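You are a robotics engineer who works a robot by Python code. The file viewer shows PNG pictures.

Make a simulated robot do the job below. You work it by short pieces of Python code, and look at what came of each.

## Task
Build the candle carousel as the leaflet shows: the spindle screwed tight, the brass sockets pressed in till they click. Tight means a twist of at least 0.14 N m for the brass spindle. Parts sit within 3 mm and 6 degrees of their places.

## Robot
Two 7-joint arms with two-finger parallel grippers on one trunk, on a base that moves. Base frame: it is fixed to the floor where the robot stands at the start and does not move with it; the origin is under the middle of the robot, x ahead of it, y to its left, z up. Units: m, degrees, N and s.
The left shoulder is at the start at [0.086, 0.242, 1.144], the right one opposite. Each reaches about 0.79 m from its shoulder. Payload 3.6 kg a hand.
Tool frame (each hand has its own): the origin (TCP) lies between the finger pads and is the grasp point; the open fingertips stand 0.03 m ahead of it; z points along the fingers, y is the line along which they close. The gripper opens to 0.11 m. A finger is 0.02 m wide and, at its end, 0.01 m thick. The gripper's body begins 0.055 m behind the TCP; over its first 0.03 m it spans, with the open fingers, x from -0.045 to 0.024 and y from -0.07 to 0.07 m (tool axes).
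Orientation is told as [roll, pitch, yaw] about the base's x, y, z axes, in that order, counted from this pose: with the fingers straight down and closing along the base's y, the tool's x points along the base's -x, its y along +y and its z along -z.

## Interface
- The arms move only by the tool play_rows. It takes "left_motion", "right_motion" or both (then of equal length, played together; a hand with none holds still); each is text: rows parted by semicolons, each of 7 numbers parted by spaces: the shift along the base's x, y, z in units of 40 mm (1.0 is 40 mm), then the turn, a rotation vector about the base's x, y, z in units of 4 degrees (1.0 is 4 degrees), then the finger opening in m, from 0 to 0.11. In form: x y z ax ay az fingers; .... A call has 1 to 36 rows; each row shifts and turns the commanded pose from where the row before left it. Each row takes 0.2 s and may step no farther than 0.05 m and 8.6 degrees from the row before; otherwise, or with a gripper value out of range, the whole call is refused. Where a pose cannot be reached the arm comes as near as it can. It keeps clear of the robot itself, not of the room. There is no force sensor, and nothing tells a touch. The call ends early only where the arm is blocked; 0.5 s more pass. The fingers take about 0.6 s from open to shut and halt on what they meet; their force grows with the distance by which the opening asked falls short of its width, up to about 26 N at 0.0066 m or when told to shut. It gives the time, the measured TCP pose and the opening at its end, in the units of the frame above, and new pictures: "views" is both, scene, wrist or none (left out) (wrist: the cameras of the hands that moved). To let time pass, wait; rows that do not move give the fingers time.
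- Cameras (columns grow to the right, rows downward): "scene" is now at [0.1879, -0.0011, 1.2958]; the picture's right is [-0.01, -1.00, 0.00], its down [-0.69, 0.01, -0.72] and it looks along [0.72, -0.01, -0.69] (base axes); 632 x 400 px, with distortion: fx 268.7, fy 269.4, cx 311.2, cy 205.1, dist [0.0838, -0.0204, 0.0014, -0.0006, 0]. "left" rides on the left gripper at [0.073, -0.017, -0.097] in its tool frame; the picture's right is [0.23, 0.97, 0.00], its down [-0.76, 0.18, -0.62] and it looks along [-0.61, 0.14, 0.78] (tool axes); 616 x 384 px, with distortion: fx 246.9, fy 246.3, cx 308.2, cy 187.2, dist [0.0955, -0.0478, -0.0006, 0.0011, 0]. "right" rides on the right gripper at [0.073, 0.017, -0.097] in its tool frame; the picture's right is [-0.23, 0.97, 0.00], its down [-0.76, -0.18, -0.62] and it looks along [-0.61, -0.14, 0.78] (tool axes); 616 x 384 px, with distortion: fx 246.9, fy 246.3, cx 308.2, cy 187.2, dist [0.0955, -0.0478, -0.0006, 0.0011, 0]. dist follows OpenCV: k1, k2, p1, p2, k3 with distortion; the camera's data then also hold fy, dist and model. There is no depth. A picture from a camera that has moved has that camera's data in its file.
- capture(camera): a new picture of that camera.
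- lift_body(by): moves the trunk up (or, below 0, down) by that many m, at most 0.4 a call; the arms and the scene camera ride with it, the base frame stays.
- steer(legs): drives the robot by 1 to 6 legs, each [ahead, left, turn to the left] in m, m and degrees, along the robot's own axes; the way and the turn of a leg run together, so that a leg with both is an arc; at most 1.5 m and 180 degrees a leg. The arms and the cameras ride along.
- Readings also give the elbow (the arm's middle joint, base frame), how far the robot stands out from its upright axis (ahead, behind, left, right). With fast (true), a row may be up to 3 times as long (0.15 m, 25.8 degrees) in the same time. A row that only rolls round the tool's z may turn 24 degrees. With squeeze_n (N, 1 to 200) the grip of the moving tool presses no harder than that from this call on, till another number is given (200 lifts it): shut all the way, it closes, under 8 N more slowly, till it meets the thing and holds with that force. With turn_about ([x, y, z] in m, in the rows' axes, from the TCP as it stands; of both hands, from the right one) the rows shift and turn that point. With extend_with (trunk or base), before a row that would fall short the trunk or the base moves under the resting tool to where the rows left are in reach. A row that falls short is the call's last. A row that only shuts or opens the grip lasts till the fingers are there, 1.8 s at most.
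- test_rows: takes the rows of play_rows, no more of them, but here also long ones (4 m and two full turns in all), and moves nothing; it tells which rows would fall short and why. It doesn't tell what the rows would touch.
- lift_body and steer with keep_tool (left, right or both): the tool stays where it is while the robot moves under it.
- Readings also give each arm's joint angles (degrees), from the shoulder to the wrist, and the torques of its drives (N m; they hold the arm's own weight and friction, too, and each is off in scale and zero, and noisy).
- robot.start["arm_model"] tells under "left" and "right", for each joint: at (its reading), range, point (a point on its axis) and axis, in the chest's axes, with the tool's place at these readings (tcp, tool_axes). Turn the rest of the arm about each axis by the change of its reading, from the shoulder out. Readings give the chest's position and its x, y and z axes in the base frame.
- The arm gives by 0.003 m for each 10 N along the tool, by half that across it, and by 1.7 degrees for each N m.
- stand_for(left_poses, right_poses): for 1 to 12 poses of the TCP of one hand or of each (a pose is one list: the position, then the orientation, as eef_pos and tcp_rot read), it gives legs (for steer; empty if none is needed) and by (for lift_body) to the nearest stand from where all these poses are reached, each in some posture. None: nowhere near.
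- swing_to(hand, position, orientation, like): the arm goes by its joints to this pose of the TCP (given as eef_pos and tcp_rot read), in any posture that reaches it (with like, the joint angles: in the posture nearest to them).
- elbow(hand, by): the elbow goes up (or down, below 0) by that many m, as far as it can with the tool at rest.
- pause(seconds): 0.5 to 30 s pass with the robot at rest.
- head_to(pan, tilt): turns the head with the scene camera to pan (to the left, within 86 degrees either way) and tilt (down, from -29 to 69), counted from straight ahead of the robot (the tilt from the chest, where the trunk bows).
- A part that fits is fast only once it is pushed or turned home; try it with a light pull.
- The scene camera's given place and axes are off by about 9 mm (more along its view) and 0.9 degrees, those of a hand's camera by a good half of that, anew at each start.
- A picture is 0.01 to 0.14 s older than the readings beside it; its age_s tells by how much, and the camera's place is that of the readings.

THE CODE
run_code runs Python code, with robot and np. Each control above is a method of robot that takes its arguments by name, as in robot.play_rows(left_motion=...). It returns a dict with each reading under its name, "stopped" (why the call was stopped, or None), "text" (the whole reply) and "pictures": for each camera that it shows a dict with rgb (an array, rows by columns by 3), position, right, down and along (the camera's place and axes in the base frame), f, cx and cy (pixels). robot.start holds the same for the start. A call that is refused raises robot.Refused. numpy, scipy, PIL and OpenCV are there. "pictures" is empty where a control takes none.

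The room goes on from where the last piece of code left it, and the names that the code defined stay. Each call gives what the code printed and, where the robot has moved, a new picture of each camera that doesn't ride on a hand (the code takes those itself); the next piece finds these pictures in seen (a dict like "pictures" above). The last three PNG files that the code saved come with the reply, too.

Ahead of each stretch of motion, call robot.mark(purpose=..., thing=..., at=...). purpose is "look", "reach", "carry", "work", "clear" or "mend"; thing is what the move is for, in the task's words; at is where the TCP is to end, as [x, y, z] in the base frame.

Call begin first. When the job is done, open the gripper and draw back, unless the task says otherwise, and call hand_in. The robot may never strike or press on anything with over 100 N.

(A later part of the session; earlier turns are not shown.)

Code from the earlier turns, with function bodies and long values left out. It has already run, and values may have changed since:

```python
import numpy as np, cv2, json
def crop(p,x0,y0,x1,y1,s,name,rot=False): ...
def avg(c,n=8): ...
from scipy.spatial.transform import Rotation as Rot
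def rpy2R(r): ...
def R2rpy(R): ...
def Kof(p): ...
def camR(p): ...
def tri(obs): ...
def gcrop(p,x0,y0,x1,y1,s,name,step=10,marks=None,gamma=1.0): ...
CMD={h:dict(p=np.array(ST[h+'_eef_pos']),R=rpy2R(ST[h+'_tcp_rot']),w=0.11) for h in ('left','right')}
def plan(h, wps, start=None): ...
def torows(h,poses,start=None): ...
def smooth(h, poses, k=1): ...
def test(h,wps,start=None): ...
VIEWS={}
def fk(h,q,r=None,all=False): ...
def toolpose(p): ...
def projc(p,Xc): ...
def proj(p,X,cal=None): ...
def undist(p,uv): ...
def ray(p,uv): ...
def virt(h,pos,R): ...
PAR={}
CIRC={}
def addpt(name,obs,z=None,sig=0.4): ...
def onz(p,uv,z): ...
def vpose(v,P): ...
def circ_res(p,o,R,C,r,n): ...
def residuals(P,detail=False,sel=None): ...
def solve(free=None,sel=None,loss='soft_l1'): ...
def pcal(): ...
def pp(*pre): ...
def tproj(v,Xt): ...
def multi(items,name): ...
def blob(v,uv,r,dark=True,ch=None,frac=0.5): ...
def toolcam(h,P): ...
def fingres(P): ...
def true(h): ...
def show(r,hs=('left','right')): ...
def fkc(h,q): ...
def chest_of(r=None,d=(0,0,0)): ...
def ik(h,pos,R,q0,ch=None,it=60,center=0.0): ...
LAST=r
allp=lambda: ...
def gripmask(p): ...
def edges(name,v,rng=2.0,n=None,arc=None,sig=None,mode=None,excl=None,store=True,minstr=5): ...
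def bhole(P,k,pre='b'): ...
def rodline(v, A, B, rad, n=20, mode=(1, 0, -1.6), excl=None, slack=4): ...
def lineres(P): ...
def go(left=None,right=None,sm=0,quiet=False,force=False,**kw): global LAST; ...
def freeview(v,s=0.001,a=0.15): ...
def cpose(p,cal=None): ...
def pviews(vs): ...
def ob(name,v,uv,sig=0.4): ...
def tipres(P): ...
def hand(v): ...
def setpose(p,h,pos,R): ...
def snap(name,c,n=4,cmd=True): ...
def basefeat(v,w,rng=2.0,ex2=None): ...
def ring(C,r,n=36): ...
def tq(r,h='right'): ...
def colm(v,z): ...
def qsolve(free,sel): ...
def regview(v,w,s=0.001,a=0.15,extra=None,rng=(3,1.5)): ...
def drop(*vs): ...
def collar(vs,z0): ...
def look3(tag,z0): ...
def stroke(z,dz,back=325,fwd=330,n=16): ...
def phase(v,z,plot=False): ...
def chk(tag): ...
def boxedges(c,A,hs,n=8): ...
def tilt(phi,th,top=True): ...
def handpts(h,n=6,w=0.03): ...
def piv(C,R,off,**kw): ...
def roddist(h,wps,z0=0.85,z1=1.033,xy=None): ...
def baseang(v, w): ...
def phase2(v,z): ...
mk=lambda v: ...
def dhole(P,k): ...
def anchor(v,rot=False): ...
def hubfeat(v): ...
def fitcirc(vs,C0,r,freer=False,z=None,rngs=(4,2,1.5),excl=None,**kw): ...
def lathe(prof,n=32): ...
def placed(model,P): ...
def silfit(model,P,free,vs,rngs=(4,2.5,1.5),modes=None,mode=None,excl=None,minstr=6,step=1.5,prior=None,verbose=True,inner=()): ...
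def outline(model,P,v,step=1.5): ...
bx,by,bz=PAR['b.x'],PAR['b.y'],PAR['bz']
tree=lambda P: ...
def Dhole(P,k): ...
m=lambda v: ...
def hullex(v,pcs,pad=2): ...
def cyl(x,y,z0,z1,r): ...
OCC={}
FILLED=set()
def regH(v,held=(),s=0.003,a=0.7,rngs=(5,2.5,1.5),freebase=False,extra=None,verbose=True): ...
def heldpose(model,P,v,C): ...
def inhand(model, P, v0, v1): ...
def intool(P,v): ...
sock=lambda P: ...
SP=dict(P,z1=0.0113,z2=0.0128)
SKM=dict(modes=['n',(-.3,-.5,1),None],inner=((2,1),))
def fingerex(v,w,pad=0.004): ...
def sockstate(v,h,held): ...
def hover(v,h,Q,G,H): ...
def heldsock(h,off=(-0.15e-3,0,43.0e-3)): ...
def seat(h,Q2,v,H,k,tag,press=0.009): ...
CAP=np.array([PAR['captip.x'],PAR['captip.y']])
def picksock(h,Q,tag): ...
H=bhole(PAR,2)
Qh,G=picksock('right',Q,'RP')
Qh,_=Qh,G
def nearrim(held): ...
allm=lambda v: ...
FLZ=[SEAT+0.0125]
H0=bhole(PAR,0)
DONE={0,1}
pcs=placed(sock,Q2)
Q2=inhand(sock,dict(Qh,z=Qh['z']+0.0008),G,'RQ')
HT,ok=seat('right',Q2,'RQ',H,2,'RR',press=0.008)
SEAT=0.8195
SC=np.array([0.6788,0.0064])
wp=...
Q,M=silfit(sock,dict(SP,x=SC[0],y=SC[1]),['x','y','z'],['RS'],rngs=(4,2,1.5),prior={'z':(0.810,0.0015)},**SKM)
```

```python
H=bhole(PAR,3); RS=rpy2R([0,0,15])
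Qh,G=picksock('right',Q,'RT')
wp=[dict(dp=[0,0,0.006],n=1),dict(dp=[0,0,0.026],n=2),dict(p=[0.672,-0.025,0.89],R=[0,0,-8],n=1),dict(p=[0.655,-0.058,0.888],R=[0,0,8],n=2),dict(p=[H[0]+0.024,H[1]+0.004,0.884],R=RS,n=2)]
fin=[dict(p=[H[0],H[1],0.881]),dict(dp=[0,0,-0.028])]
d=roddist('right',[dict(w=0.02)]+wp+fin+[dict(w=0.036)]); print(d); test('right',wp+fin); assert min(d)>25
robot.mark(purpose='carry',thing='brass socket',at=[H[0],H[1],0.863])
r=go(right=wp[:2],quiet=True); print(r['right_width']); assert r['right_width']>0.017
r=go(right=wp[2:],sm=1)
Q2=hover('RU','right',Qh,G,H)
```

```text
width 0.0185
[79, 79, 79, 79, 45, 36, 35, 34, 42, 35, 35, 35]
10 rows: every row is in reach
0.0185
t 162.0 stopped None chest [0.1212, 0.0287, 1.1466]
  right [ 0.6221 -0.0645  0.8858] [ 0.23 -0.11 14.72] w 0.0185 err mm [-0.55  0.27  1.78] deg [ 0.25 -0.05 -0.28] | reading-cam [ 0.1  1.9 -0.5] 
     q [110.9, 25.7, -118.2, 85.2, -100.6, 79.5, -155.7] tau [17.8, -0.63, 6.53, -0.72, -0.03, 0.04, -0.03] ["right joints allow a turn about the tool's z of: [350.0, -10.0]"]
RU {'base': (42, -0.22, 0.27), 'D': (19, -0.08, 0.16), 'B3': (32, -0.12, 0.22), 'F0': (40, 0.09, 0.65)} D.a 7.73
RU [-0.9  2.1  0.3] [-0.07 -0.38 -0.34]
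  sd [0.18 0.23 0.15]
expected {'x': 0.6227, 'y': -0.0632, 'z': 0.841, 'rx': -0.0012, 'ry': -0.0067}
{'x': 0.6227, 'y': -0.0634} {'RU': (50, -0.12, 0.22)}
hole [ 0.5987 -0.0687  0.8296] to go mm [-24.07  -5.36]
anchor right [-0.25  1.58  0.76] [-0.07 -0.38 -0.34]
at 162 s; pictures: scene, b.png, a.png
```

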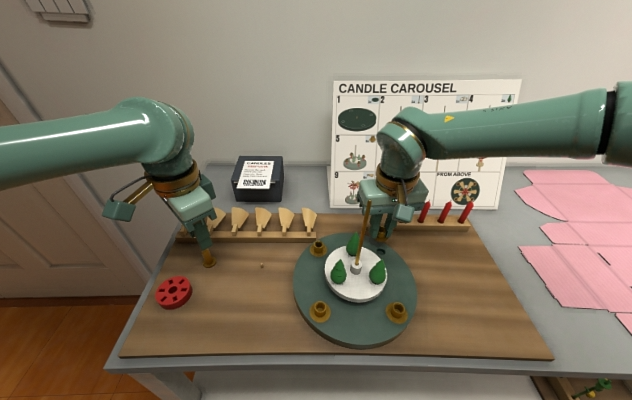

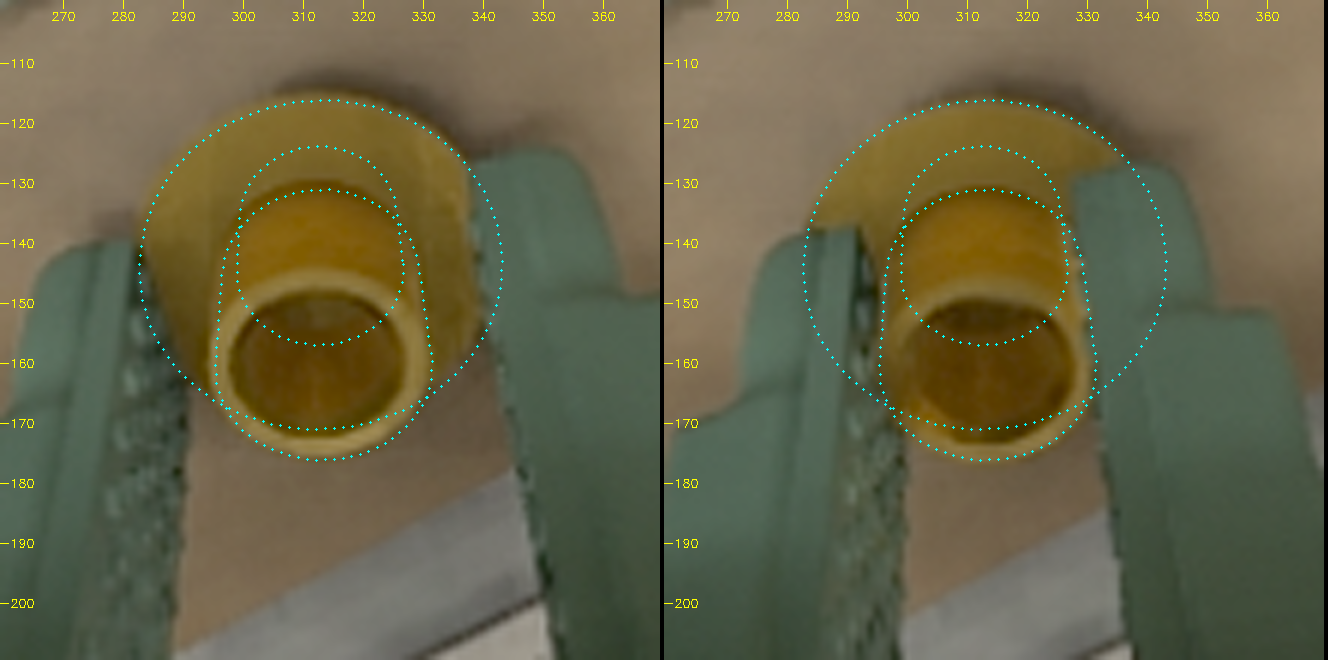

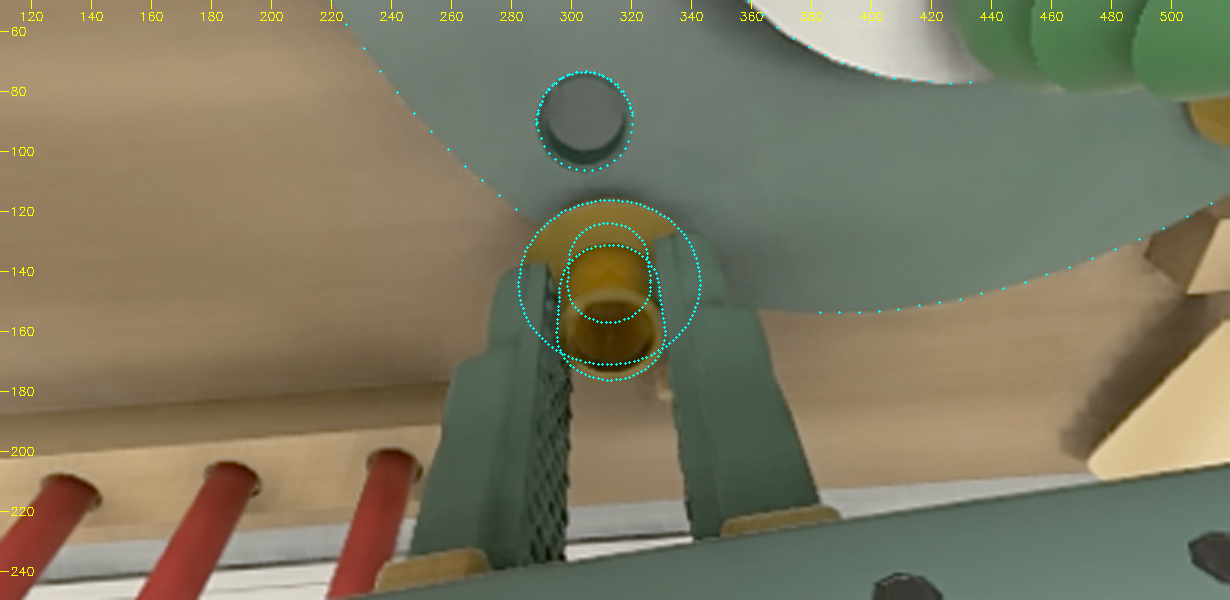

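```python
def seat(h,Q2,v,H,k,tag,press=0.008):
    HT=(Q2,hand(v)); d=H[:2]-[Q2['x'],Q2['y']]; FILLED.add(f'B{k}')
    go(**{h:[dict(dp=[0.8*d[0],0.8*d[1],-0.002],n=2),dict(dp=[0.2*d[0],0.2*d[1],0.836-Q2['z']+0.002],n=1),dict(dp=[0,0,-0.004],n=2),dict(dp=[0,0,-0.008],n=2)]},quiet=True)
    robot.mark(purpose='work',thing='brass socket',at=[H[0],H[1],0.863])
    go(**{h:[dict(dp=[0,0,SEAT-0.824-press],n=4)]})
    Q3=sockstate(tag+'1',h,HT)
    if Q3['z']>SEAT+0.002: print('NOT HOME'); return HT,False
    t,_=hand(tag+'1'); up=t[2]-CMD[h]['p'][2]
    go(**{h:[dict(dp=[0,0,up-0.001],n=2),dict(dp=[0,0,0.0035],n=2)]})
    Q4=sockstate(tag+'2',h,HT); ok=abs(Q4['z']-Q3['z'])<0.0007; print('HOLDS' if ok else 'CAME OUT'); return HT,ok
HT,ok=seat('right',Q2,'RU',H,3,'RV')
gcrop(VIEWS['RV2' if 'RV2' in VIEWS else 'RV1'],160,30,540,250,3,'a.png',20,gamma=0.7)
```

```text
t 165.2 stopped None chest [0.119, 0.0294, 1.1467]
  right [ 0.599  -0.069   0.8647] [-0.11 -0.11 14.82] w 0.0187 err mm [ 0.7  -0.46  9.37] deg [-0.08 -0.13 -0.18] | reading-cam [2.3 1.3 0.2] 
     q [109.4, 27.8, -119.2, 90.9, -103.6, 76.7, -150.1] tau [10.24, -0.89, 2.31, 0.57, -0.05, -0.18, 0.1] ["right joints allow a turn about the tool's z of: [350.0, -20.0]"]
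RV1 hand-cmd [ 0.12 -0.48  8.12] hand z 0.8634 socket 0.5988 -0.0694 flange underside over base mm 1.98 slid in hand mm 0.64
t 166.0 stopped None chest [0.1204, 0.029, 1.1468]
  right [ 0.5987 -0.0694  0.865 ] [ 0.13  0.11 14.85] w 0.0186 err mm [ 0.33 -0.83 -0.91] deg [ 0.1   0.14 -0.15] | reading-cam [ 2.7  1.7 -0. ] 
     q [109.6, 28.0, -119.2, 91.4, -103.5, 76.8, -150.0] tau [20.2, 1.47, 6.65, -0.16, 0.06, 0.65, 0.04] ["right joints allow a turn about the tool's z of: [350.0, -20.0]"]
RV2 hand-cmd [ 0.31 -0.51 -2.43] hand z 0.8635 socket 0.5988 -0.0694 flange underside over base mm 2.05 slid in hand mm 0.64
HOLDS
at 166 s; pictures: scene, a.png
```

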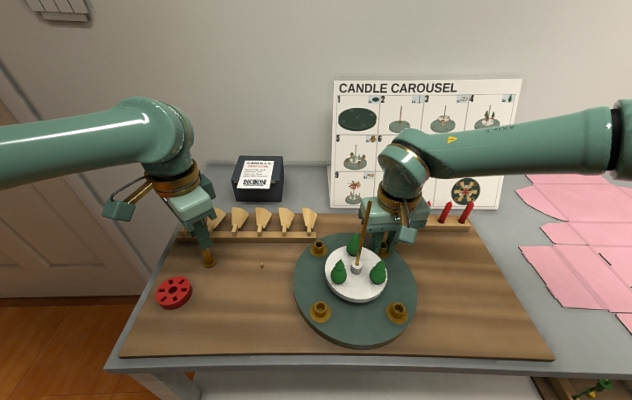

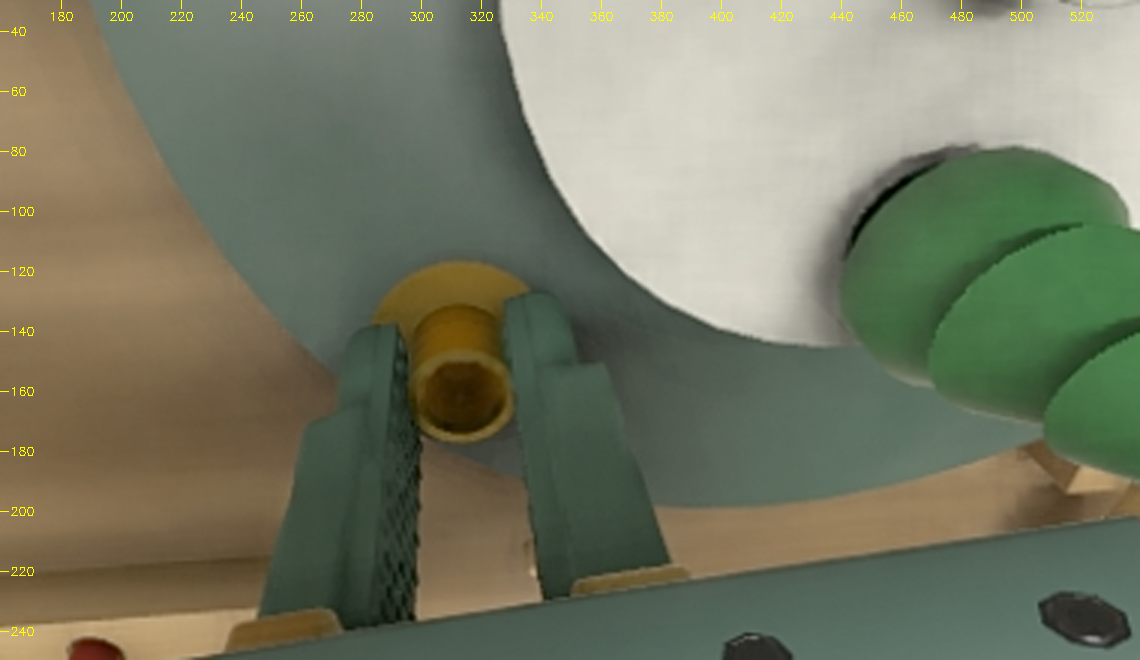

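```python
OCC['sFR']=placed(sock,dict(SP,x=H[0],y=H[1],z=SEAT)); DONE.add(3)
cand=lambda P:lathe([[(P['r'],P['z0']),(P['r'],P['z1']),(P['r2'],P['z2'])]])
RED=(-1,1.2,0.6); CD={}
for v,w in (('R1',.11),): VIEWS[v]['w']=w
for k,xy in ((1,(0.6946,-0.1202)),(2,(0.6994,-0.1646)),(3,(0.7054,-0.2098)),(4,(0.7104,-0.2543))):
    P=dict(x=xy[0],y=xy[1],z=0.81,r=0.006,z0=0.022,z1=0.07,r2=0.0012,z2=0.079)
    vs=['R1','R2','R4','R5','S2']
    ex=lambda v,q,P=P:np.linalg.norm(q-proj(v,[P['x'],P['y'],0.83])[0])<1.4*0.006*250/np.linalg.norm(vpose(v,PAR)[0]-[P['x'],P['y'],0.83])+1
    CD[k],M=silfit(cand,P,['x','y','r','z1','z2'],vs,mode=RED,excl=ex,rngs=(3,2,1.5))
gcrop(VIEWS['R5'],110,100,280,220,7,'a.png',20,marks=np.concatenate([outline(cand,CD[k],'R5') for k in CD]),gamma=0.7)
print('rack top',tri([('R4',(264.5,88.3)),('R5',(255.7,107.5)),('S2',(392.3,222.3))]))
```

```text
{'x': 0.6938, 'y': -0.1203, 'r': 0.0059, 'z1': 0.0718, 'z2': 0.0825} {'R1': (21, -0.12, 0.26), 'R2': (45, 0.04, 0.15), 'R4': (28, 0.02, 0.15), 'R5': (39, -0.09, 0.23), 'S2': (25, 0.16, 0.26)}
{'x': 0.6992, 'y': -0.1651, 'r': 0.0059, 'z1': 0.0714, 'z2': 0.0828} {'R1': (36, -0.03, 0.25), 'R2': (47, -0.04, 0.19), 'R4': (30, 0.04, 0.16), 'R5': (44, 0.03, 0.09), 'S2': (27, 0.06, 0.18)}
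{'x': 0.7047, 'y': -0.2099, 'r': 0.006, 'z1': 0.072, 'z2': 0.0817} {'R1': (60, -0.1, 0.22), 'R2': (51, -0.04, 0.16), 'R4': (37, 0.06, 0.1), 'R5': (54, 0.04, 0.11), 'S2': (29, 0.06, 0.19)}
{'x': 0.7101, 'y': -0.2547, 'r': 0.006, 'z1': 0.0717, 'z2': 0.0819} {'R1': (75, -0.04, 0.18), 'R2': (54, -0.06, 0.23), 'R4': (41, 0.09, 0.15), 'R5': (58, -0.01, 0.09), 'S2': (27, 0.11, 0.23)}
rack top (array([ 0.6752, -0.1013,  0.8408]), [2.1, 1.1, 2.5])
at 166 s; pictures: a.png
```

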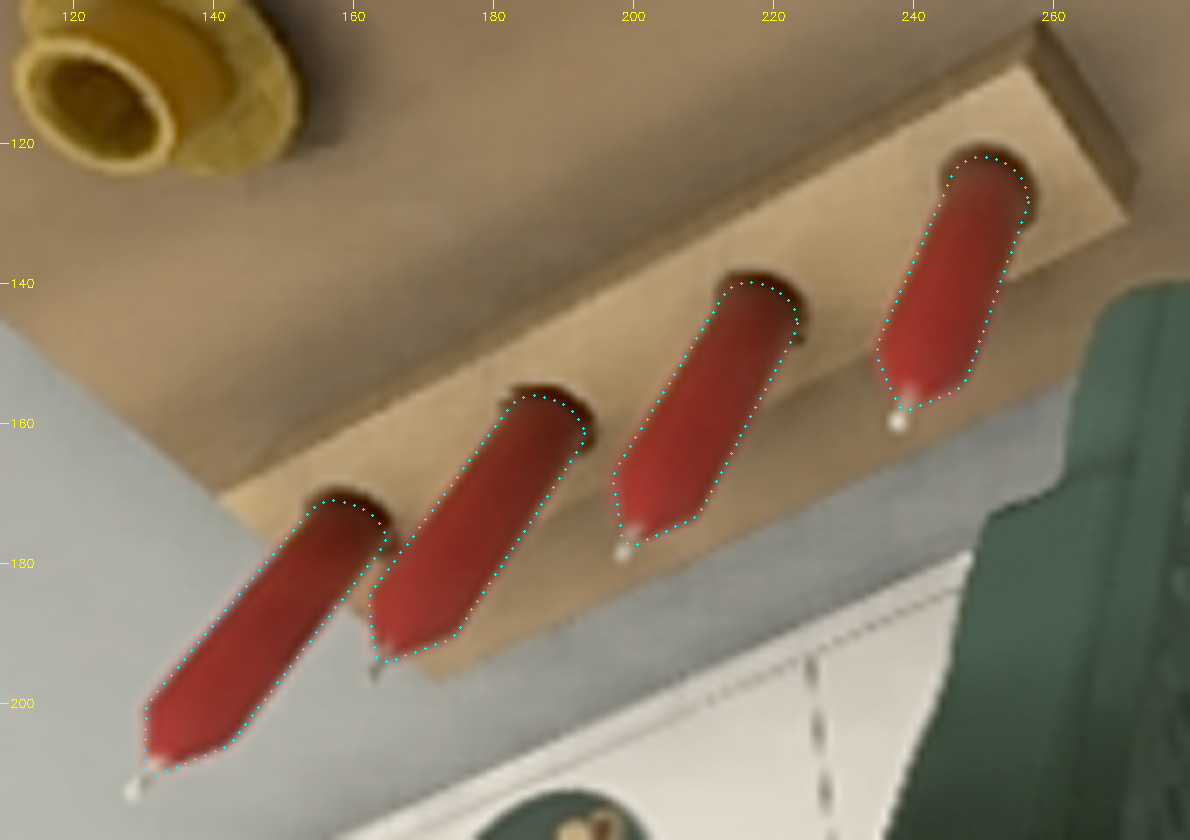

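```python
OBS={'rod':(bx,by,0.83,1.03,0.003),'disc':(bx,by,0.847,0.859,0.0563),'base':(bx,by,0.81,0.8296,0.1155),'cap':(*CAP,0.81,0.863,0.008),'hub':(PAR['hubc.x'],PAR['hubc.y'],0.81,0.83,0.028)}
for k in range(3): C=Dhole(PAR,k); OBS[f'tree{k}a']=(C[0],C[1],0.86,0.89,0.0137); OBS[f'tree{k}b']=(C[0],C[1],0.89,0.919,0.008)
for k in range(4): C=bhole(PAR,k); OBS[f'sock{k}']=(C[0],C[1],0.83,0.85,0.0098)
for k in CD: OBS[f'cand{k}']=(CD[k]['x'],CD[k]['y'],0.81,0.897,0.006)
def clear(h,wps,skip=(),held=None,wmin=0.0,sm=0,start=None,verbose=True):
    ps=plan(h,wps,start); 
    if sm and start is None: smooth(h,ps,sm)
    c=start or CMD[h]; ps=[c]+ps; best={}
    for i,(a,b) in enumerate(zip(ps[:-1],ps[1:])):
        rv=Rot.from_matrix(b['R']@a['R'].T).as_rotvec()
        for s in (0.5,1.0):
            p=a['p']+(b['p']-a['p'])*s; R=Rot.from_rotvec(rv*s).as_matrix()@a['R']; X=handpts(h,6,max(wmin,b['w']))
            if held is not None: X=np.r_[X,held]
            X=p+X@R.T
            for n,(x,y,z0,z1,rr) in OBS.items():
                if n in skip: continue
                d=np.hypot(np.maximum(0,np.hypot(X[:,0]-x,X[:,1]-y)-rr),np.maximum(0,np.maximum(X[:,2]-z1,z0-X[:,2]))).min()
                if n not in best or d<best[n][0]: best[n]=(d,i)
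    o=sorted(best.items(),key=lambda kv:kv[1][0])[:4]
    if verbose: print('clearance',[(n,round(d*1000),i) for n,(d,i) in o],'of',len(ps)-1)
    return o[0][1][0]
robot.mark(purpose='clear',thing='brass socket',at=[H[0],H[1],0.89])
r=go(right=[dict(dp=[0,0,-0.0015],w=0.03,n=1)],quiet=True)
C=CD[1]; wp=[dict(dp=[0.003,-0.002,0.028],n=2),dict(p=[0.64,-0.10,0.925],R=[0,0,5],n=2),dict(p=[C['x']-0.005,C['y'],0.94],R=[0,0,-45],w=0.028),dict(p=[C['x'],C['y'],0.925],R=[0,0,-55],n=2)]
assert clear('right',wp,skip=('sock3','base','cand1'),sm=1)>0.008
robot.mark(purpose='reach',thing='candle',at=[C['x'],C['y'],0.8873])
r=go(right=wp[:1],quiet=True); r=go(right=wp[1:],sm=1)
snap('RW','right',5); snap('SW','scene',8); regview('SW',0,extra=hubfeat); drop('SW')
for k in range(4):
    C_=bhole(PAR,k); silfit(sock,dict(SP,x=C_[0],y=C_[1],z=SEAT+0.001),['z'],['SW'],rngs=(2,1.5),modes=['n',(-1,0,0.8),(-1,0,0.8)])
gcrop(VIEWS['RW'],130,30,430,250,4,'a.png',20,marks=np.concatenate([outline(cand,CD[k],'RW') for k in CD]),gamma=0.7)
```

```text
clearance [('disc', 7, 0), ('tree0b', 8, 0), ('cand2', 24, 12), ('tree0a', 26, 0)] of 13
Traceback (most recent call last):
  File "code94", line 26, in <module>
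    assert clear('right',wp,skip=('sock3','base','cand1'),sm=1)>0.008
           ^^^^^^^^^^^^^^^^^^^^^^^^^^^^^^^^^^^^^^^^^^^^^^^^^^^^^^^^^^
AssertionError
at 167 s; pictures: scene
```

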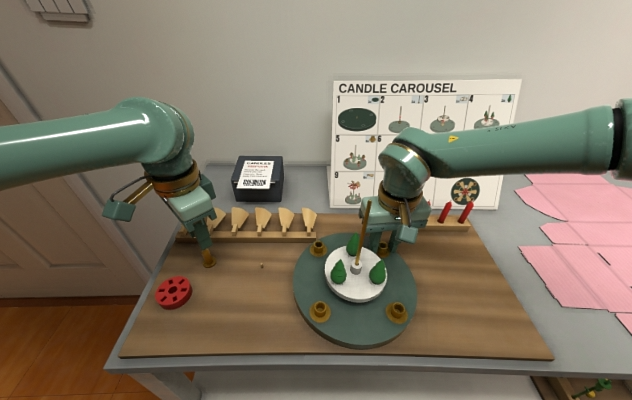

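```python
r=go(right=wp[:1],quiet=True)
robot.mark(purpose='reach',thing='candle',at=[C['x'],C['y'],0.8873])
r=go(right=wp[1:],sm=1)
snap('RW','right',5); snap('SW','scene',8); regview('SW',0,extra=hubfeat); drop('SW')
for k in range(4):
    C_=bhole(PAR,k); silfit(sock,dict(SP,x=C_[0],y=C_[1],z=SEAT+0.001),['z'],['SW'],rngs=(2,1.5),modes=['n',(-1,0,0.8),(-1,0,0.8)])
gcrop(VIEWS['RW'],130,30,430,250,4,'a.png',20,marks=np.concatenate([outline(cand,CD[k],'RW') for k in CD]),gamma=0.7)
```

```text
t 170.3 stopped None chest [0.1196, 0.0285, 1.1497]
  right [ 0.6939 -0.1216  0.9265] [  0.17   0.02 -54.96] w 0.0285 err mm [ 0.15 -1.36  1.53] deg [ 0.11 -0.13  0.04] | reading-cam [-0.2  1.1 -1. ] 
     q [111.6, 26.1, -117.6, 66.4, -96.6, 87.5, -108.5] tau [19.79, -0.3, 6.0, -1.82, -0.13, -0.09, 0.02] ["right joints allow a turn about the tool's z of: [280.0, -60.0]"]
{'z': 0.822} {'SW': (30, 0.04, 0.16)}
{'z': 0.8211} {'SW': (38, 0.04, 0.15)}
{'z': 0.8211} {'SW': (41, 0.01, 0.15)}
{'z': 0.8204} {'SW': (20, 0.14, 0.23)}
at 170 s; pictures: scene, a.png
```

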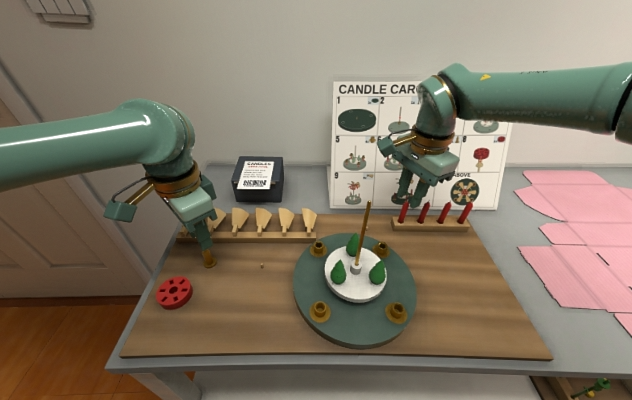

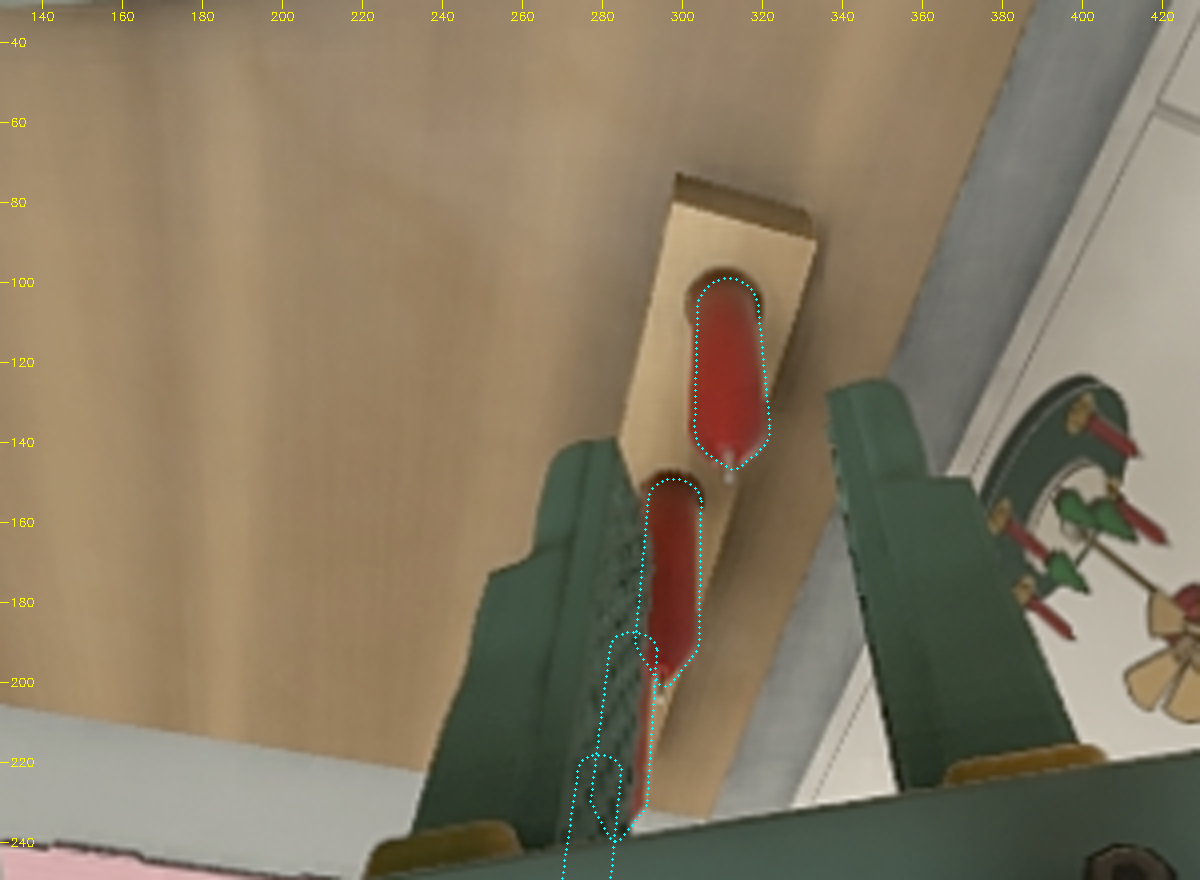

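```python
def pickcand(k,v):
    C=CD[k]; ex=lambda vv,q:np.linalg.norm(q-proj(vv,[C['x'],C['y'],0.83])[0])<13
    Q,_=silfit(cand,C,['x','y'],[v],mode=RED,excl=ex,rngs=(4,2,1.5))
    go(right=[dict(p=[Q['x'],Q['y'],0.8873],w=0.024,n=3)],quiet=True)
    r=go(right=[dict(w=0.0,n=1)],quiet=True,squeeze_n=14); print('width',r['right_width'])
    G=(CMD['right']['p'].copy(),CMD['right']['R'].copy()); OBS.pop(f'cand{k}'); snap(v+'g','right',3)
    return Q,G
Q,G=pickcand(1,'RW')
H=bhole(PAR,0); CAND=np.array([[x,y,z] for z in (0.03,0.05,0.065,0.078) for x,y in((0.006,0),(-0.006,0),(0,0.006),(0,-0.006))])
wp=[dict(dp=[0,0,0.008],n=1),dict(dp=[0,0,0.035],n=2),dict(p=[0.685,-0.09,0.942],R=[0,0,-62],n=1),dict(p=[0.645,0.02,0.945],R=[0,0,-90]),dict(p=[H[0]+0.008,H[1],0.942],R=[0,0,-100],n=2),dict(p=[H[0],H[1],0.938],n=1)]
print(clear('right',wp,held=CAND,wmin=0.012,sm=1)); test('right',wp+[dict(dp=[0,0,-0.035])])
robot.mark(purpose='carry',thing='candle',at=[H[0],H[1],0.905])
r=go(right=wp[:2],quiet=True); print(r['right_width'])
snap('RX','right',5)
P=inhand(cand,dict(Q,z0=0.006),G,'RX')
multi([('RWg',270,80,360,240,5,dict(gamma=0.7,marks=outline(cand,Q,'RWg'))),('RX',270,80,360,240,5,dict(gamma=0.7,marks=outline(cand,P,'RX'))),('RX',270,80,360,240,5,dict(gamma=0.7))],'a.png')
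```

```text
{'x': 0.6927, 'y': -0.1202} {'RW': (46, -0.04, 0.27)}
width 0.0115
clearance [('sock0', 10, 10), ('cand2', 23, 0), ('base', 30, 10), ('disc', 31, 10)] of 11
0.010000000000000009
13 rows: every row is in reach
0.0114
at 174 s; pictures: scene, a.png
```

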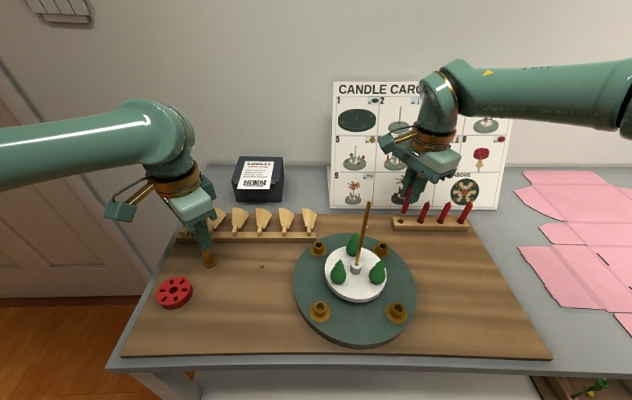

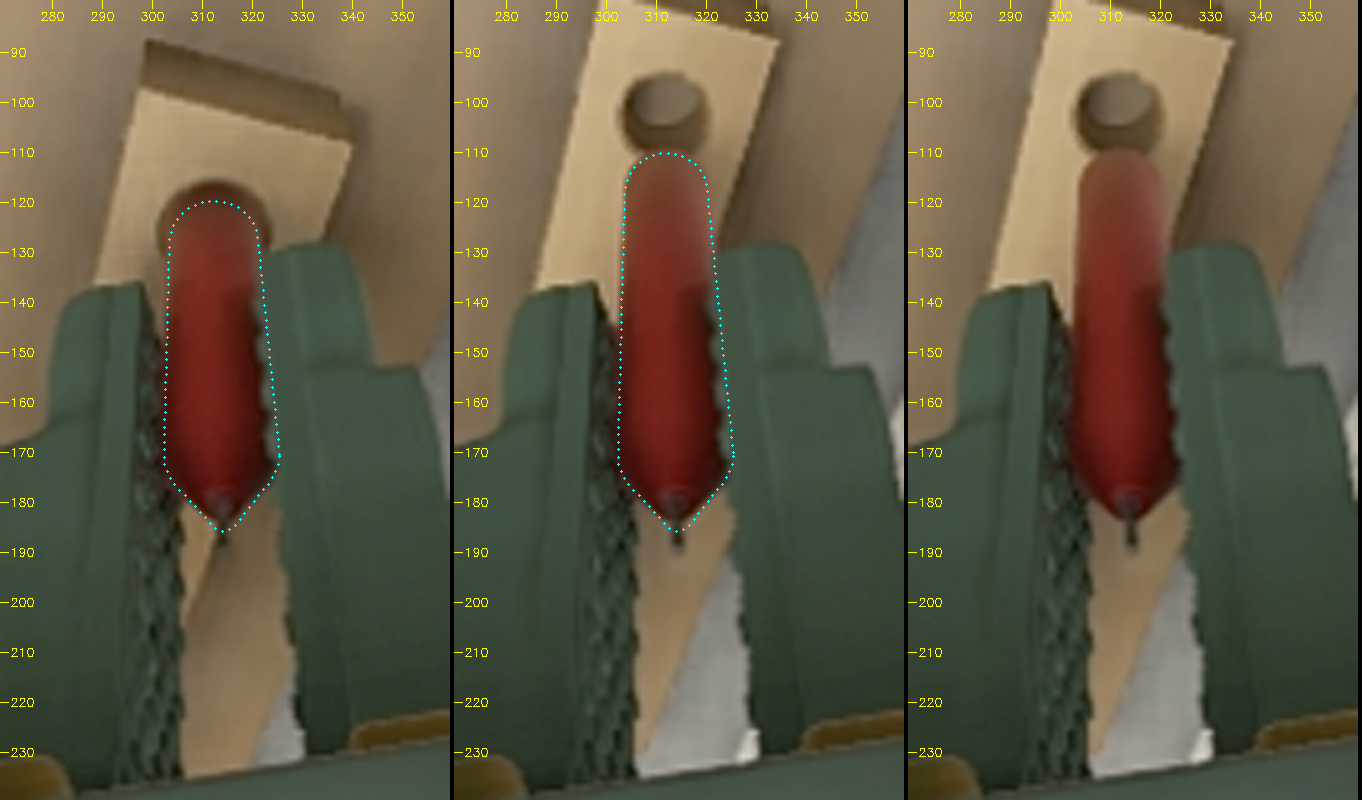

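```python
snap('SX','scene',8); regview('SX',0,extra=hubfeat); drop('SX')
Pb,_=silfit(cand,P,['x','y','z0'],['RX','SX'],mode=RED,rngs=(3,2,1.5)); print(intool(dict(Pb,z=Pb['z']+Pb['z0']),'RX'))
gcrop(VIEWS['SX'],385,180,425,228,12,'b.png',marks=outline(cand,Pb,'SX'),gamma=0.8)
r=go(right=wp[2:],sm=1)
snap('RY','right',6); snap('SY','scene',8); regview('SY',0,extra=hubfeat); drop('SY')
P=inhand(cand,dict(Q,z0=0.006),G,'RY'); pcs=placed(cand,P)
M=regH('RY',held=pcs,extra=nearrim(pcs),s=0.002,a=0.3); P=inhand(cand,dict(Q,z0=0.006),G,'RY'); print({k:round(float(P[k]),4) for k in('x','y','z','rx','ry')},H)
sk=dict(SP,x=H[0],y=H[1],z=SEAT+0.0005)
multi([('RY',270,60,360,200,6,dict(gamma=0.7,marks=np.r_[outline(cand,P,'RY'),outline(sock,sk,'RY'),proj('RY',ring([H[0],H[1],0.8494],0.0066))])),('SY',298,205,338,262,14,dict(gamma=0.7,marks=np.r_[outline(cand,P,'SY'),outline(sock,sk,'SY')]))],'a.png')
```

```text
{'x': 0.6923, 'y': -0.1196, 'z0': 0.0081} {'RX': (44, -0.19, 0.45), 'SX': (31, 0.1, 0.44)}
[ 0.71  0.03 69.19]
t 176.1 stopped None chest [0.1195, 0.0287, 1.1497]
  right [0.5842 0.0609 0.9412] [ -0.12   0.28 -99.85] w 0.0114 err mm [1.09 0.35 3.18] deg [0.29 0.07 0.15] | reading-cam [ 0.2 -0.3 -1.7] 
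     q [112.4, 10.1, -110.2, 80.5, -100.7, 88.3, -32.9] tau [18.17, 0.25, 6.18, -1.28, 0.0, 0.08, 0.01] ["right joints allow a turn about the tool's z of: [210.0, -140.0]"]
RY {'base': (57, -0.22, 0.32), 'F0': (65, 0.28, 0.16), 'F1': (51, -0.07, 0.31), 'Dn': (10, -0.45, 0.13), 'basen': (35, -0.1, 0.27)} D.a 7.73
RY [ 1.5  1.7 -0.3] [-0.15 -0.01  0.04]
  sd [0.35 0.49 0.37]
{'x': 0.5847, 'y': 0.0617, 'z': 0.8606, 'rx': -0.0027, 'ry': -0.0001} [0.5832 0.0605 0.8296]
at 176 s; pictures: scene, b.png, a.png
```

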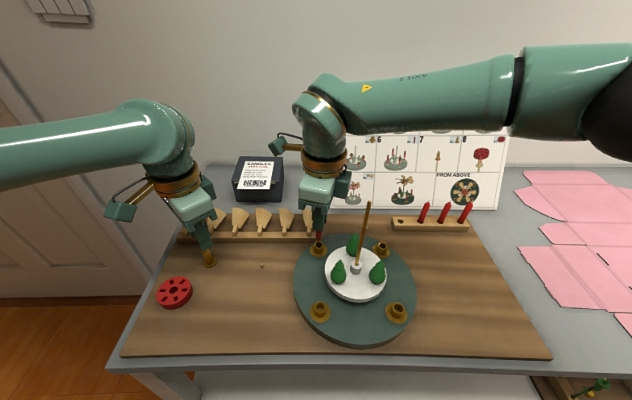

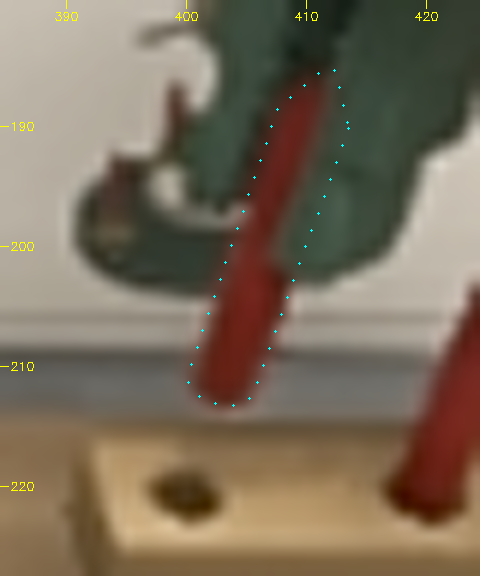

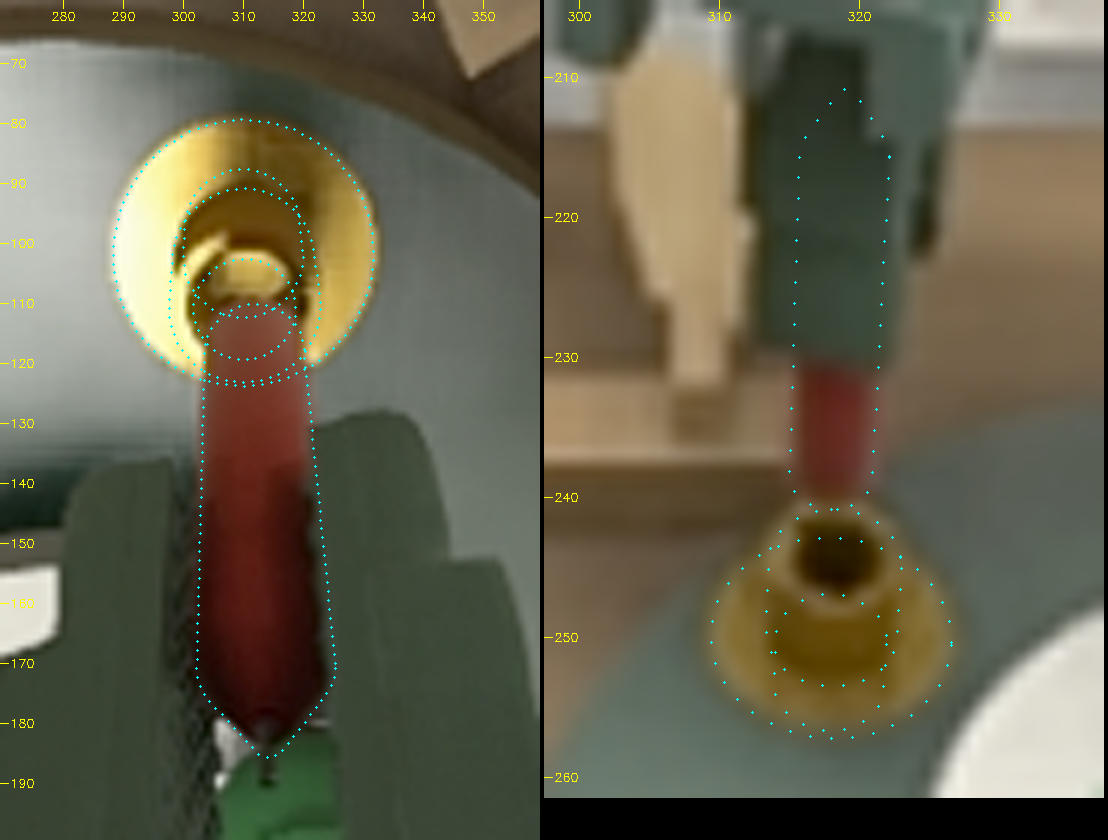

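```python
anchor('RY')
def candle_in(d,zb,tag):
    t0=tq(LAST)[0]
    r=go(right=[dict(dp=[d[0],d[1],0.856-zb],n=2),dict(dp=[0,0,-0.012],n=3)],quiet=True); t,_=true('right'); e1=t[2]-CMD['right']['p'][2]
    print('in the mouth: z err',round(e1*1000,1),'tau1',t0,tq(r)[0]); snap(tag+'1','right',3)
    if tq(r)[0]<t0-4.0: print('BLOCKED'); return False
    r=go(right=[dict(dp=[0,0,-0.012],n=3)]); snap(tag+'2','right',3); snap(tag+'S','scene',4); return True
ok=candle_in((-0.0015,-0.0016),0.8686,'RZ')
multi([('RY',270,70,360,200,5,dict(gamma=0.7)),('RZ1',270,70,360,200,5,dict(gamma=0.7))]+([('RZ2',270,70,360,200,5,dict(gamma=0.7))] if ok else []),'a.png')
if ok:
    pcs=placed(cand,inhand(cand,dict(Q,z0=0.008),G,'RZ2')); regH('RZ2',held=pcs,extra=nearrim(pcs),s=0.004,a=0.3); P=inhand(cand,dict(Q,z0=0.008),G,'RZ2'); print('foot at',P['x'],P['y'],P['z']+0.008,'hand-cmd',(hand('RZ2')[0]-CMD['right']['p'])*1000)
```

```text
anchor right [ 1.55  1.41 -0.07] [-0.15 -0.01  0.04]
in the mouth: z err 1.5 tau1 18.17 17.38
t 178.3 stopped None chest [0.1185, 0.0282, 1.1493]
  right [0.5812 0.058  0.9073] [  0.18   0.22 -99.98] w 0.0114 err mm [-2.05 -2.37  5.94] deg [ 0.19 -0.21  0.02] | reading-cam [ 1.1  1.4 -0.9] 
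     q [108.9, 9.8, -111.5, 80.4, -102.8, 85.0, -30.7] tau [13.67, -0.29, 3.2, 0.17, 0.03, 0.11, 0.03] ["right joints allow a turn about the tool's z of: [210.0, -140.0]"]
RZ2 {'base': (49, -0.24, 0.28), 'F0': (55, 0.2, 0.16), 'F1': (57, -0.08, 0.31), 'Dn': (9, -0.46, 0.13), 'basen': (32, -0.07, 0.18)} D.a 7.73
RZ2 [-0.8  0.   3.3] [-0.23 -0.26 -0.  ]
  sd [0.24 0.36 0.33]
foot at 0.5832464394244936 0.05966561040163418 0.8354867476643482 hand-cmd [-0.3129 -0.3661  3.4591]
at 178 s; pictures: scene, a.png
```

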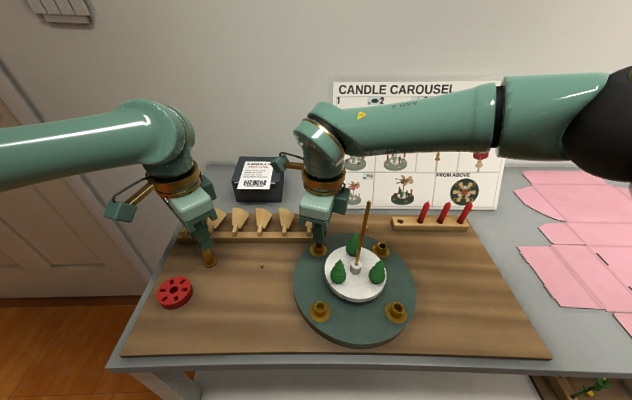

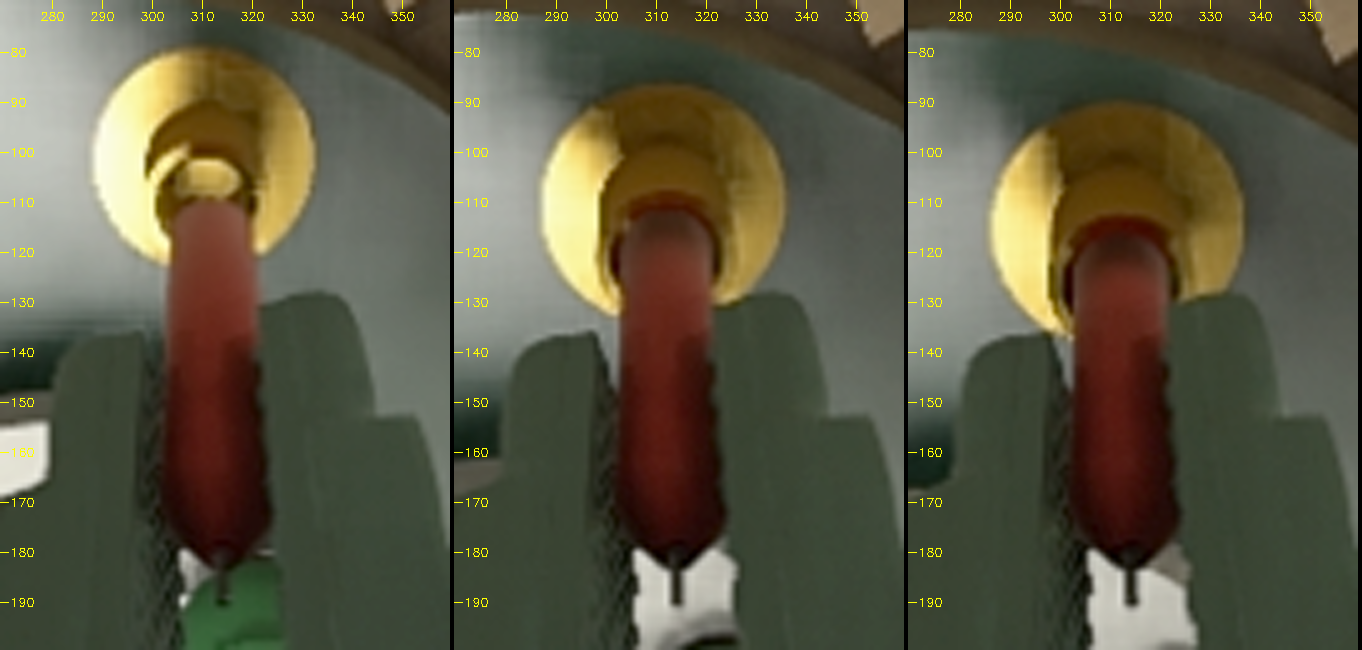

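```python
FOOT=0.8355
def candle_in(d,zb,tag):
    t0=tq(LAST)[0]
    r=go(right=[dict(dp=[d[0],d[1],0.856-zb],n=2),dict(dp=[0,0,-0.012],n=3)],quiet=True); t,_=true('right'); e1=t[2]-CMD['right']['p'][2]
    print('in the mouth: z err',round(e1*1000,1),'tau1',t0,tq(r)[0]); snap(tag+'1','right',3)
    if tq(r)[0]<t0-3.5: print('BLOCKED'); return False
    r=go(right=[dict(dp=[0,0,-0.011],n=3)]); snap(tag+'2','right',3); return True
def candle_done(k):
    H=bhole(PAR,k); OCC[f'c{k}']=cyl(H[0],H[1],0.85,0.91,0.006); OBS[f'C{k}']=(H[0],H[1],0.85,0.915,0.006)
    robot.mark(purpose='clear',thing='candle',at=[H[0],H[1],0.955])
    go(right=[dict(dp=[0,0,0.002],w=0.026,n=1),dict(n=1),dict(p=[CMD['right']['p'][0],CMD['right']['p'][1],0.953],n=2)],quiet=True)
def tocand(k,via,yaw,v):
    C=CD[k]; wp=via+[dict(p=[C['x']-0.004,C['y']+0.004,0.945],R=[0,0,yaw],w=0.028),dict(p=[C['x'],C['y'],0.925],n=2)]
    assert clear('right',wp,skip=(f'cand{k}',),sm=1)>0.006
    robot.mark(purpose='reach',thing='candle',at=[C['x'],C['y'],0.8873]); go(right=wp,sm=1,quiet=True); snap(v,'right',5)
def carrycand(Q,G,k,via,yaw,v):
    H=bhole(PAR,k); wp=[dict(dp=[0,0,0.008],n=1),dict(dp=[0,0,0.035],n=2)]+via+[dict(p=[H[0],H[1],0.936],R=[0,0,yaw],n=2)]
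    assert clear('right',wp,held=CAND[:12],wmin=0.012,sm=0,skip=(f'sock{k}',))>0.008; test('right',wp+[dict(dp=[0,0,-0.035])])
    robot.mark(purpose='carry',thing='candle',at=[H[0],H[1],0.905])
    r=go(right=wp[:2],quiet=True); assert r['right_width']>0.010
    go(right=wp[2:],sm=1); snap(v,'right',6); snap(v+'S','scene',6); regview(v+'S',0,extra=hubfeat); drop(v+'S')
    Q=dict(Q,z0=0.008); pcs=placed(cand,inhand(cand,Q,G,v)); regH(v,held=pcs,extra=nearrim(pcs),s=0.002,a=0.3); P=inhand(cand,Q,G,v); anchor(v)
    P2,_=silfit(cand,P,['x','y'],[v],mode=RED,rngs=(2.5,1.5)); print('expected',round(P['x'],4),round(P['y'],4),'foot z',round(P['z']+0.008,4),'to go',((H[:2]-[P2['x'],P2['y']])*1000).round(2))
    sk=dict(SP,x=H[0],y=H[1],z=SEAT+0.0005); c=proj(v+'S',[H[0],H[1],0.86])[0]
    multi([(v,270,60,360,200,6,dict(gamma=0.7,marks=np.r_[outline(cand,P2,v),outline(sock,sk,v)])),(v+'S',c[0]-22,c[1]-35,c[0]+22,c[1]+25,14,dict(gamma=0.7,marks=np.r_[outline(cand,P2,v+'S'),outline(sock,sk,v+'S')]))],'a.png')
    return P2,H
candle_done(0)
tocand(2,[dict(p=[0.63,0.04,0.955],R=[0,0,-95],n=2),dict(p=[0.685,-0.09,0.955],R=[0,0,-60])],-35,'Rc2')
Q,G=pickcand(2,'Rc2')
P2,H=carrycand(Q,G,1,[dict(p=[0.66,-0.165,0.942],R=[0,0,-28],n=2),dict(p=[0.50,-0.125,0.945],R=[0,0,0]),dict(p=[0.44,-0.06,0.945],R=[0,0,5]),dict(p=[0.445,0.03,0.943],R=[0,0,5])],5,'Rd2')
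```

```text
clearance [('C0', 8, 0), ('cand3', 16, 12), ('rod', 43, 0), ('tree0b', 43, 1)] of 13
{'x': 0.6983, 'y': -0.1626} {'Rc2': (42, -0.1, 0.2)}
width 0.0115
clearance [('cand3', 20, 0), ('tree1b', 29, 17), ('disc', 29, 14), ('tree1a', 30, 17)] of 18
20 rows: every row is in reach
t 189.8 stopped None chest [0.1204, 0.0293, 1.1475]
  right [0.4521 0.0434 0.9381] [-0.09  0.11  4.99] w 0.0115 err mm [-1.74 -1.68  2.09] deg [-0.09  0.1  -0.01] | reading-cam [ 0.3  0.6 -1.1] 
     q [116.8, 15.3, -109.9, 112.6, -104.6, 83.3, -109.2] tau [15.4, 1.8, 6.2, -0.52, -0.19, -0.12, 0.08] ["right joints allow a turn about the tool's z of: [310.0, -60.0]"]
Rd2 {'base': (54, -0.32, 0.21), 'D': (9, 0.04, 0.23), 'F1': (65, 0.12, 0.19), 'F2': (59, -0.04, 0.32), 'F3': (8, 0.26, 0.21), 'Dn': (16, -0.01, 0.18), 'basen': (35, -0.04, 0.2)} D.a 7.73
Rd2 [-2.  -0.5 -0.9] [-0.25 -0.08 -0.07]
  sd [0.35 0.35 0.3 ]
anchor right [-1.91 -1.06 -0.75] [-0.25 -0.08 -0.07]
{'x': 0.4518, 'y': 0.0441} {'Rd2': (29, 0.05, 0.56)}
expected 0.4521 0.0436 foot z 0.866 to go [2.12 0.94]
at 190 s; pictures: scene, a.png
```

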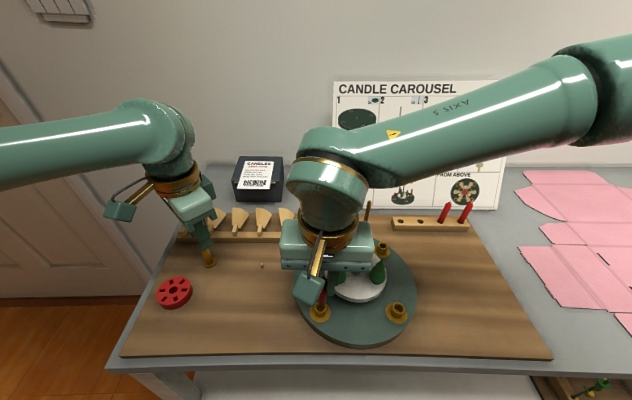

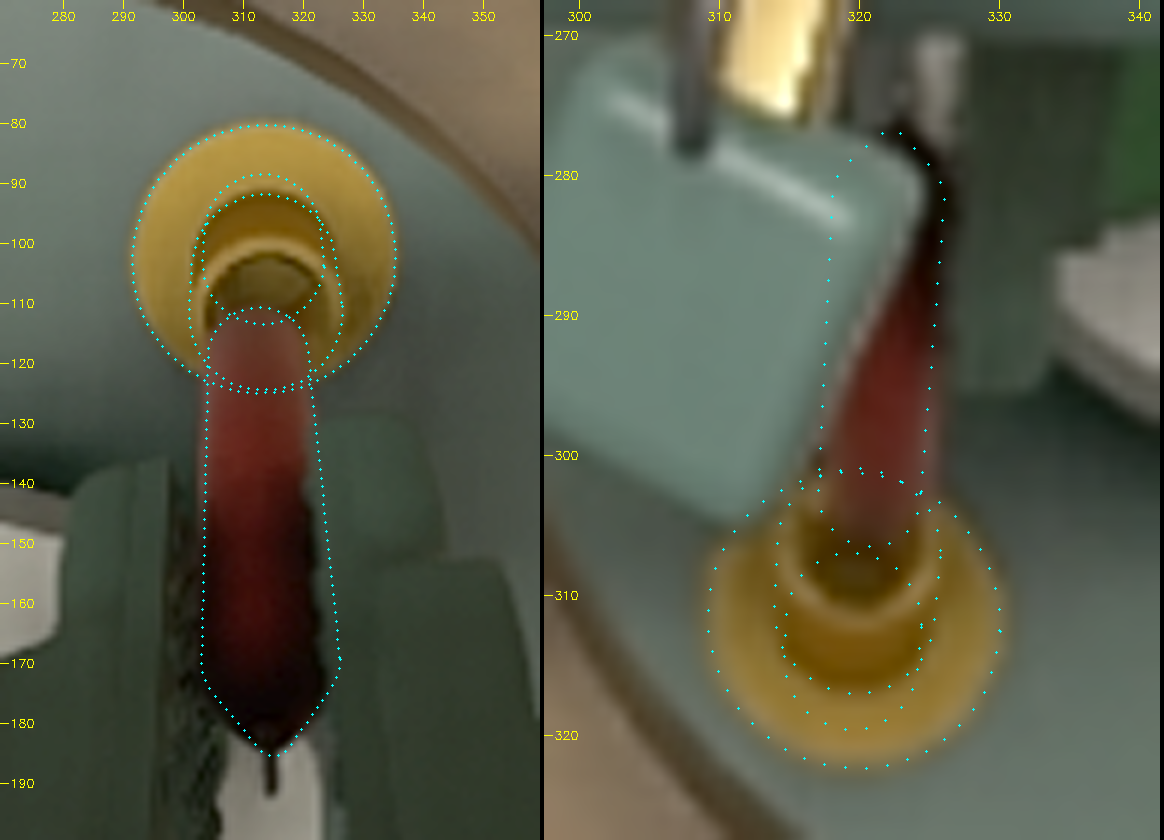

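```python
ok=candle_in((0.0019,0.0013),0.866,'Re2')
def footcheck(v,Q,G):
    Q=dict(Q,z0=0.008); pcs=placed(cand,inhand(cand,Q,G,v)); regH(v,held=pcs,extra=nearrim(pcs),s=0.004,a=0.3,verbose=False); P=inhand(cand,Q,G,v); print('foot at',round(P['x'],4),round(P['y'],4),round(P['z']+0.008,4),'hand-cmd',((hand(v)[0]-CMD['right']['p'])*1000).round(2))
if ok: footcheck('Re22',Q,G)
multi([('Re21',270,70,360,200,5,dict(gamma=0.7))]+([('Re22',270,70,360,200,5,dict(gamma=0.7))] if ok else []),'a.png')
```

```text
in the mouth: z err 2.6 tau1 15.4 14.91
t 192.1 stopped None chest [0.1188, 0.0284, 1.148]
  right [0.4544 0.0439 0.9079] [0.08 0.21 4.87] w 0.0115 err mm [ 0.54 -1.42  5.66] deg [ 0.06  0.22 -0.13] | reading-cam [-0.9 -0.6 -0.1] 
     q [113.4, 14.5, -112.2, 111.5, -107.6, 80.5, -107.5] tau [13.53, 0.48, 3.71, -0.54, -0.39, 0.07, 0.0] ["right joints allow a turn about the tool's z of: [310.0, -60.0]"]
foot at 0.4535 0.0448 0.8359 hand-cmd [-0.53 -0.39  2.91]
at 192 s; pictures: scene, a.png
```

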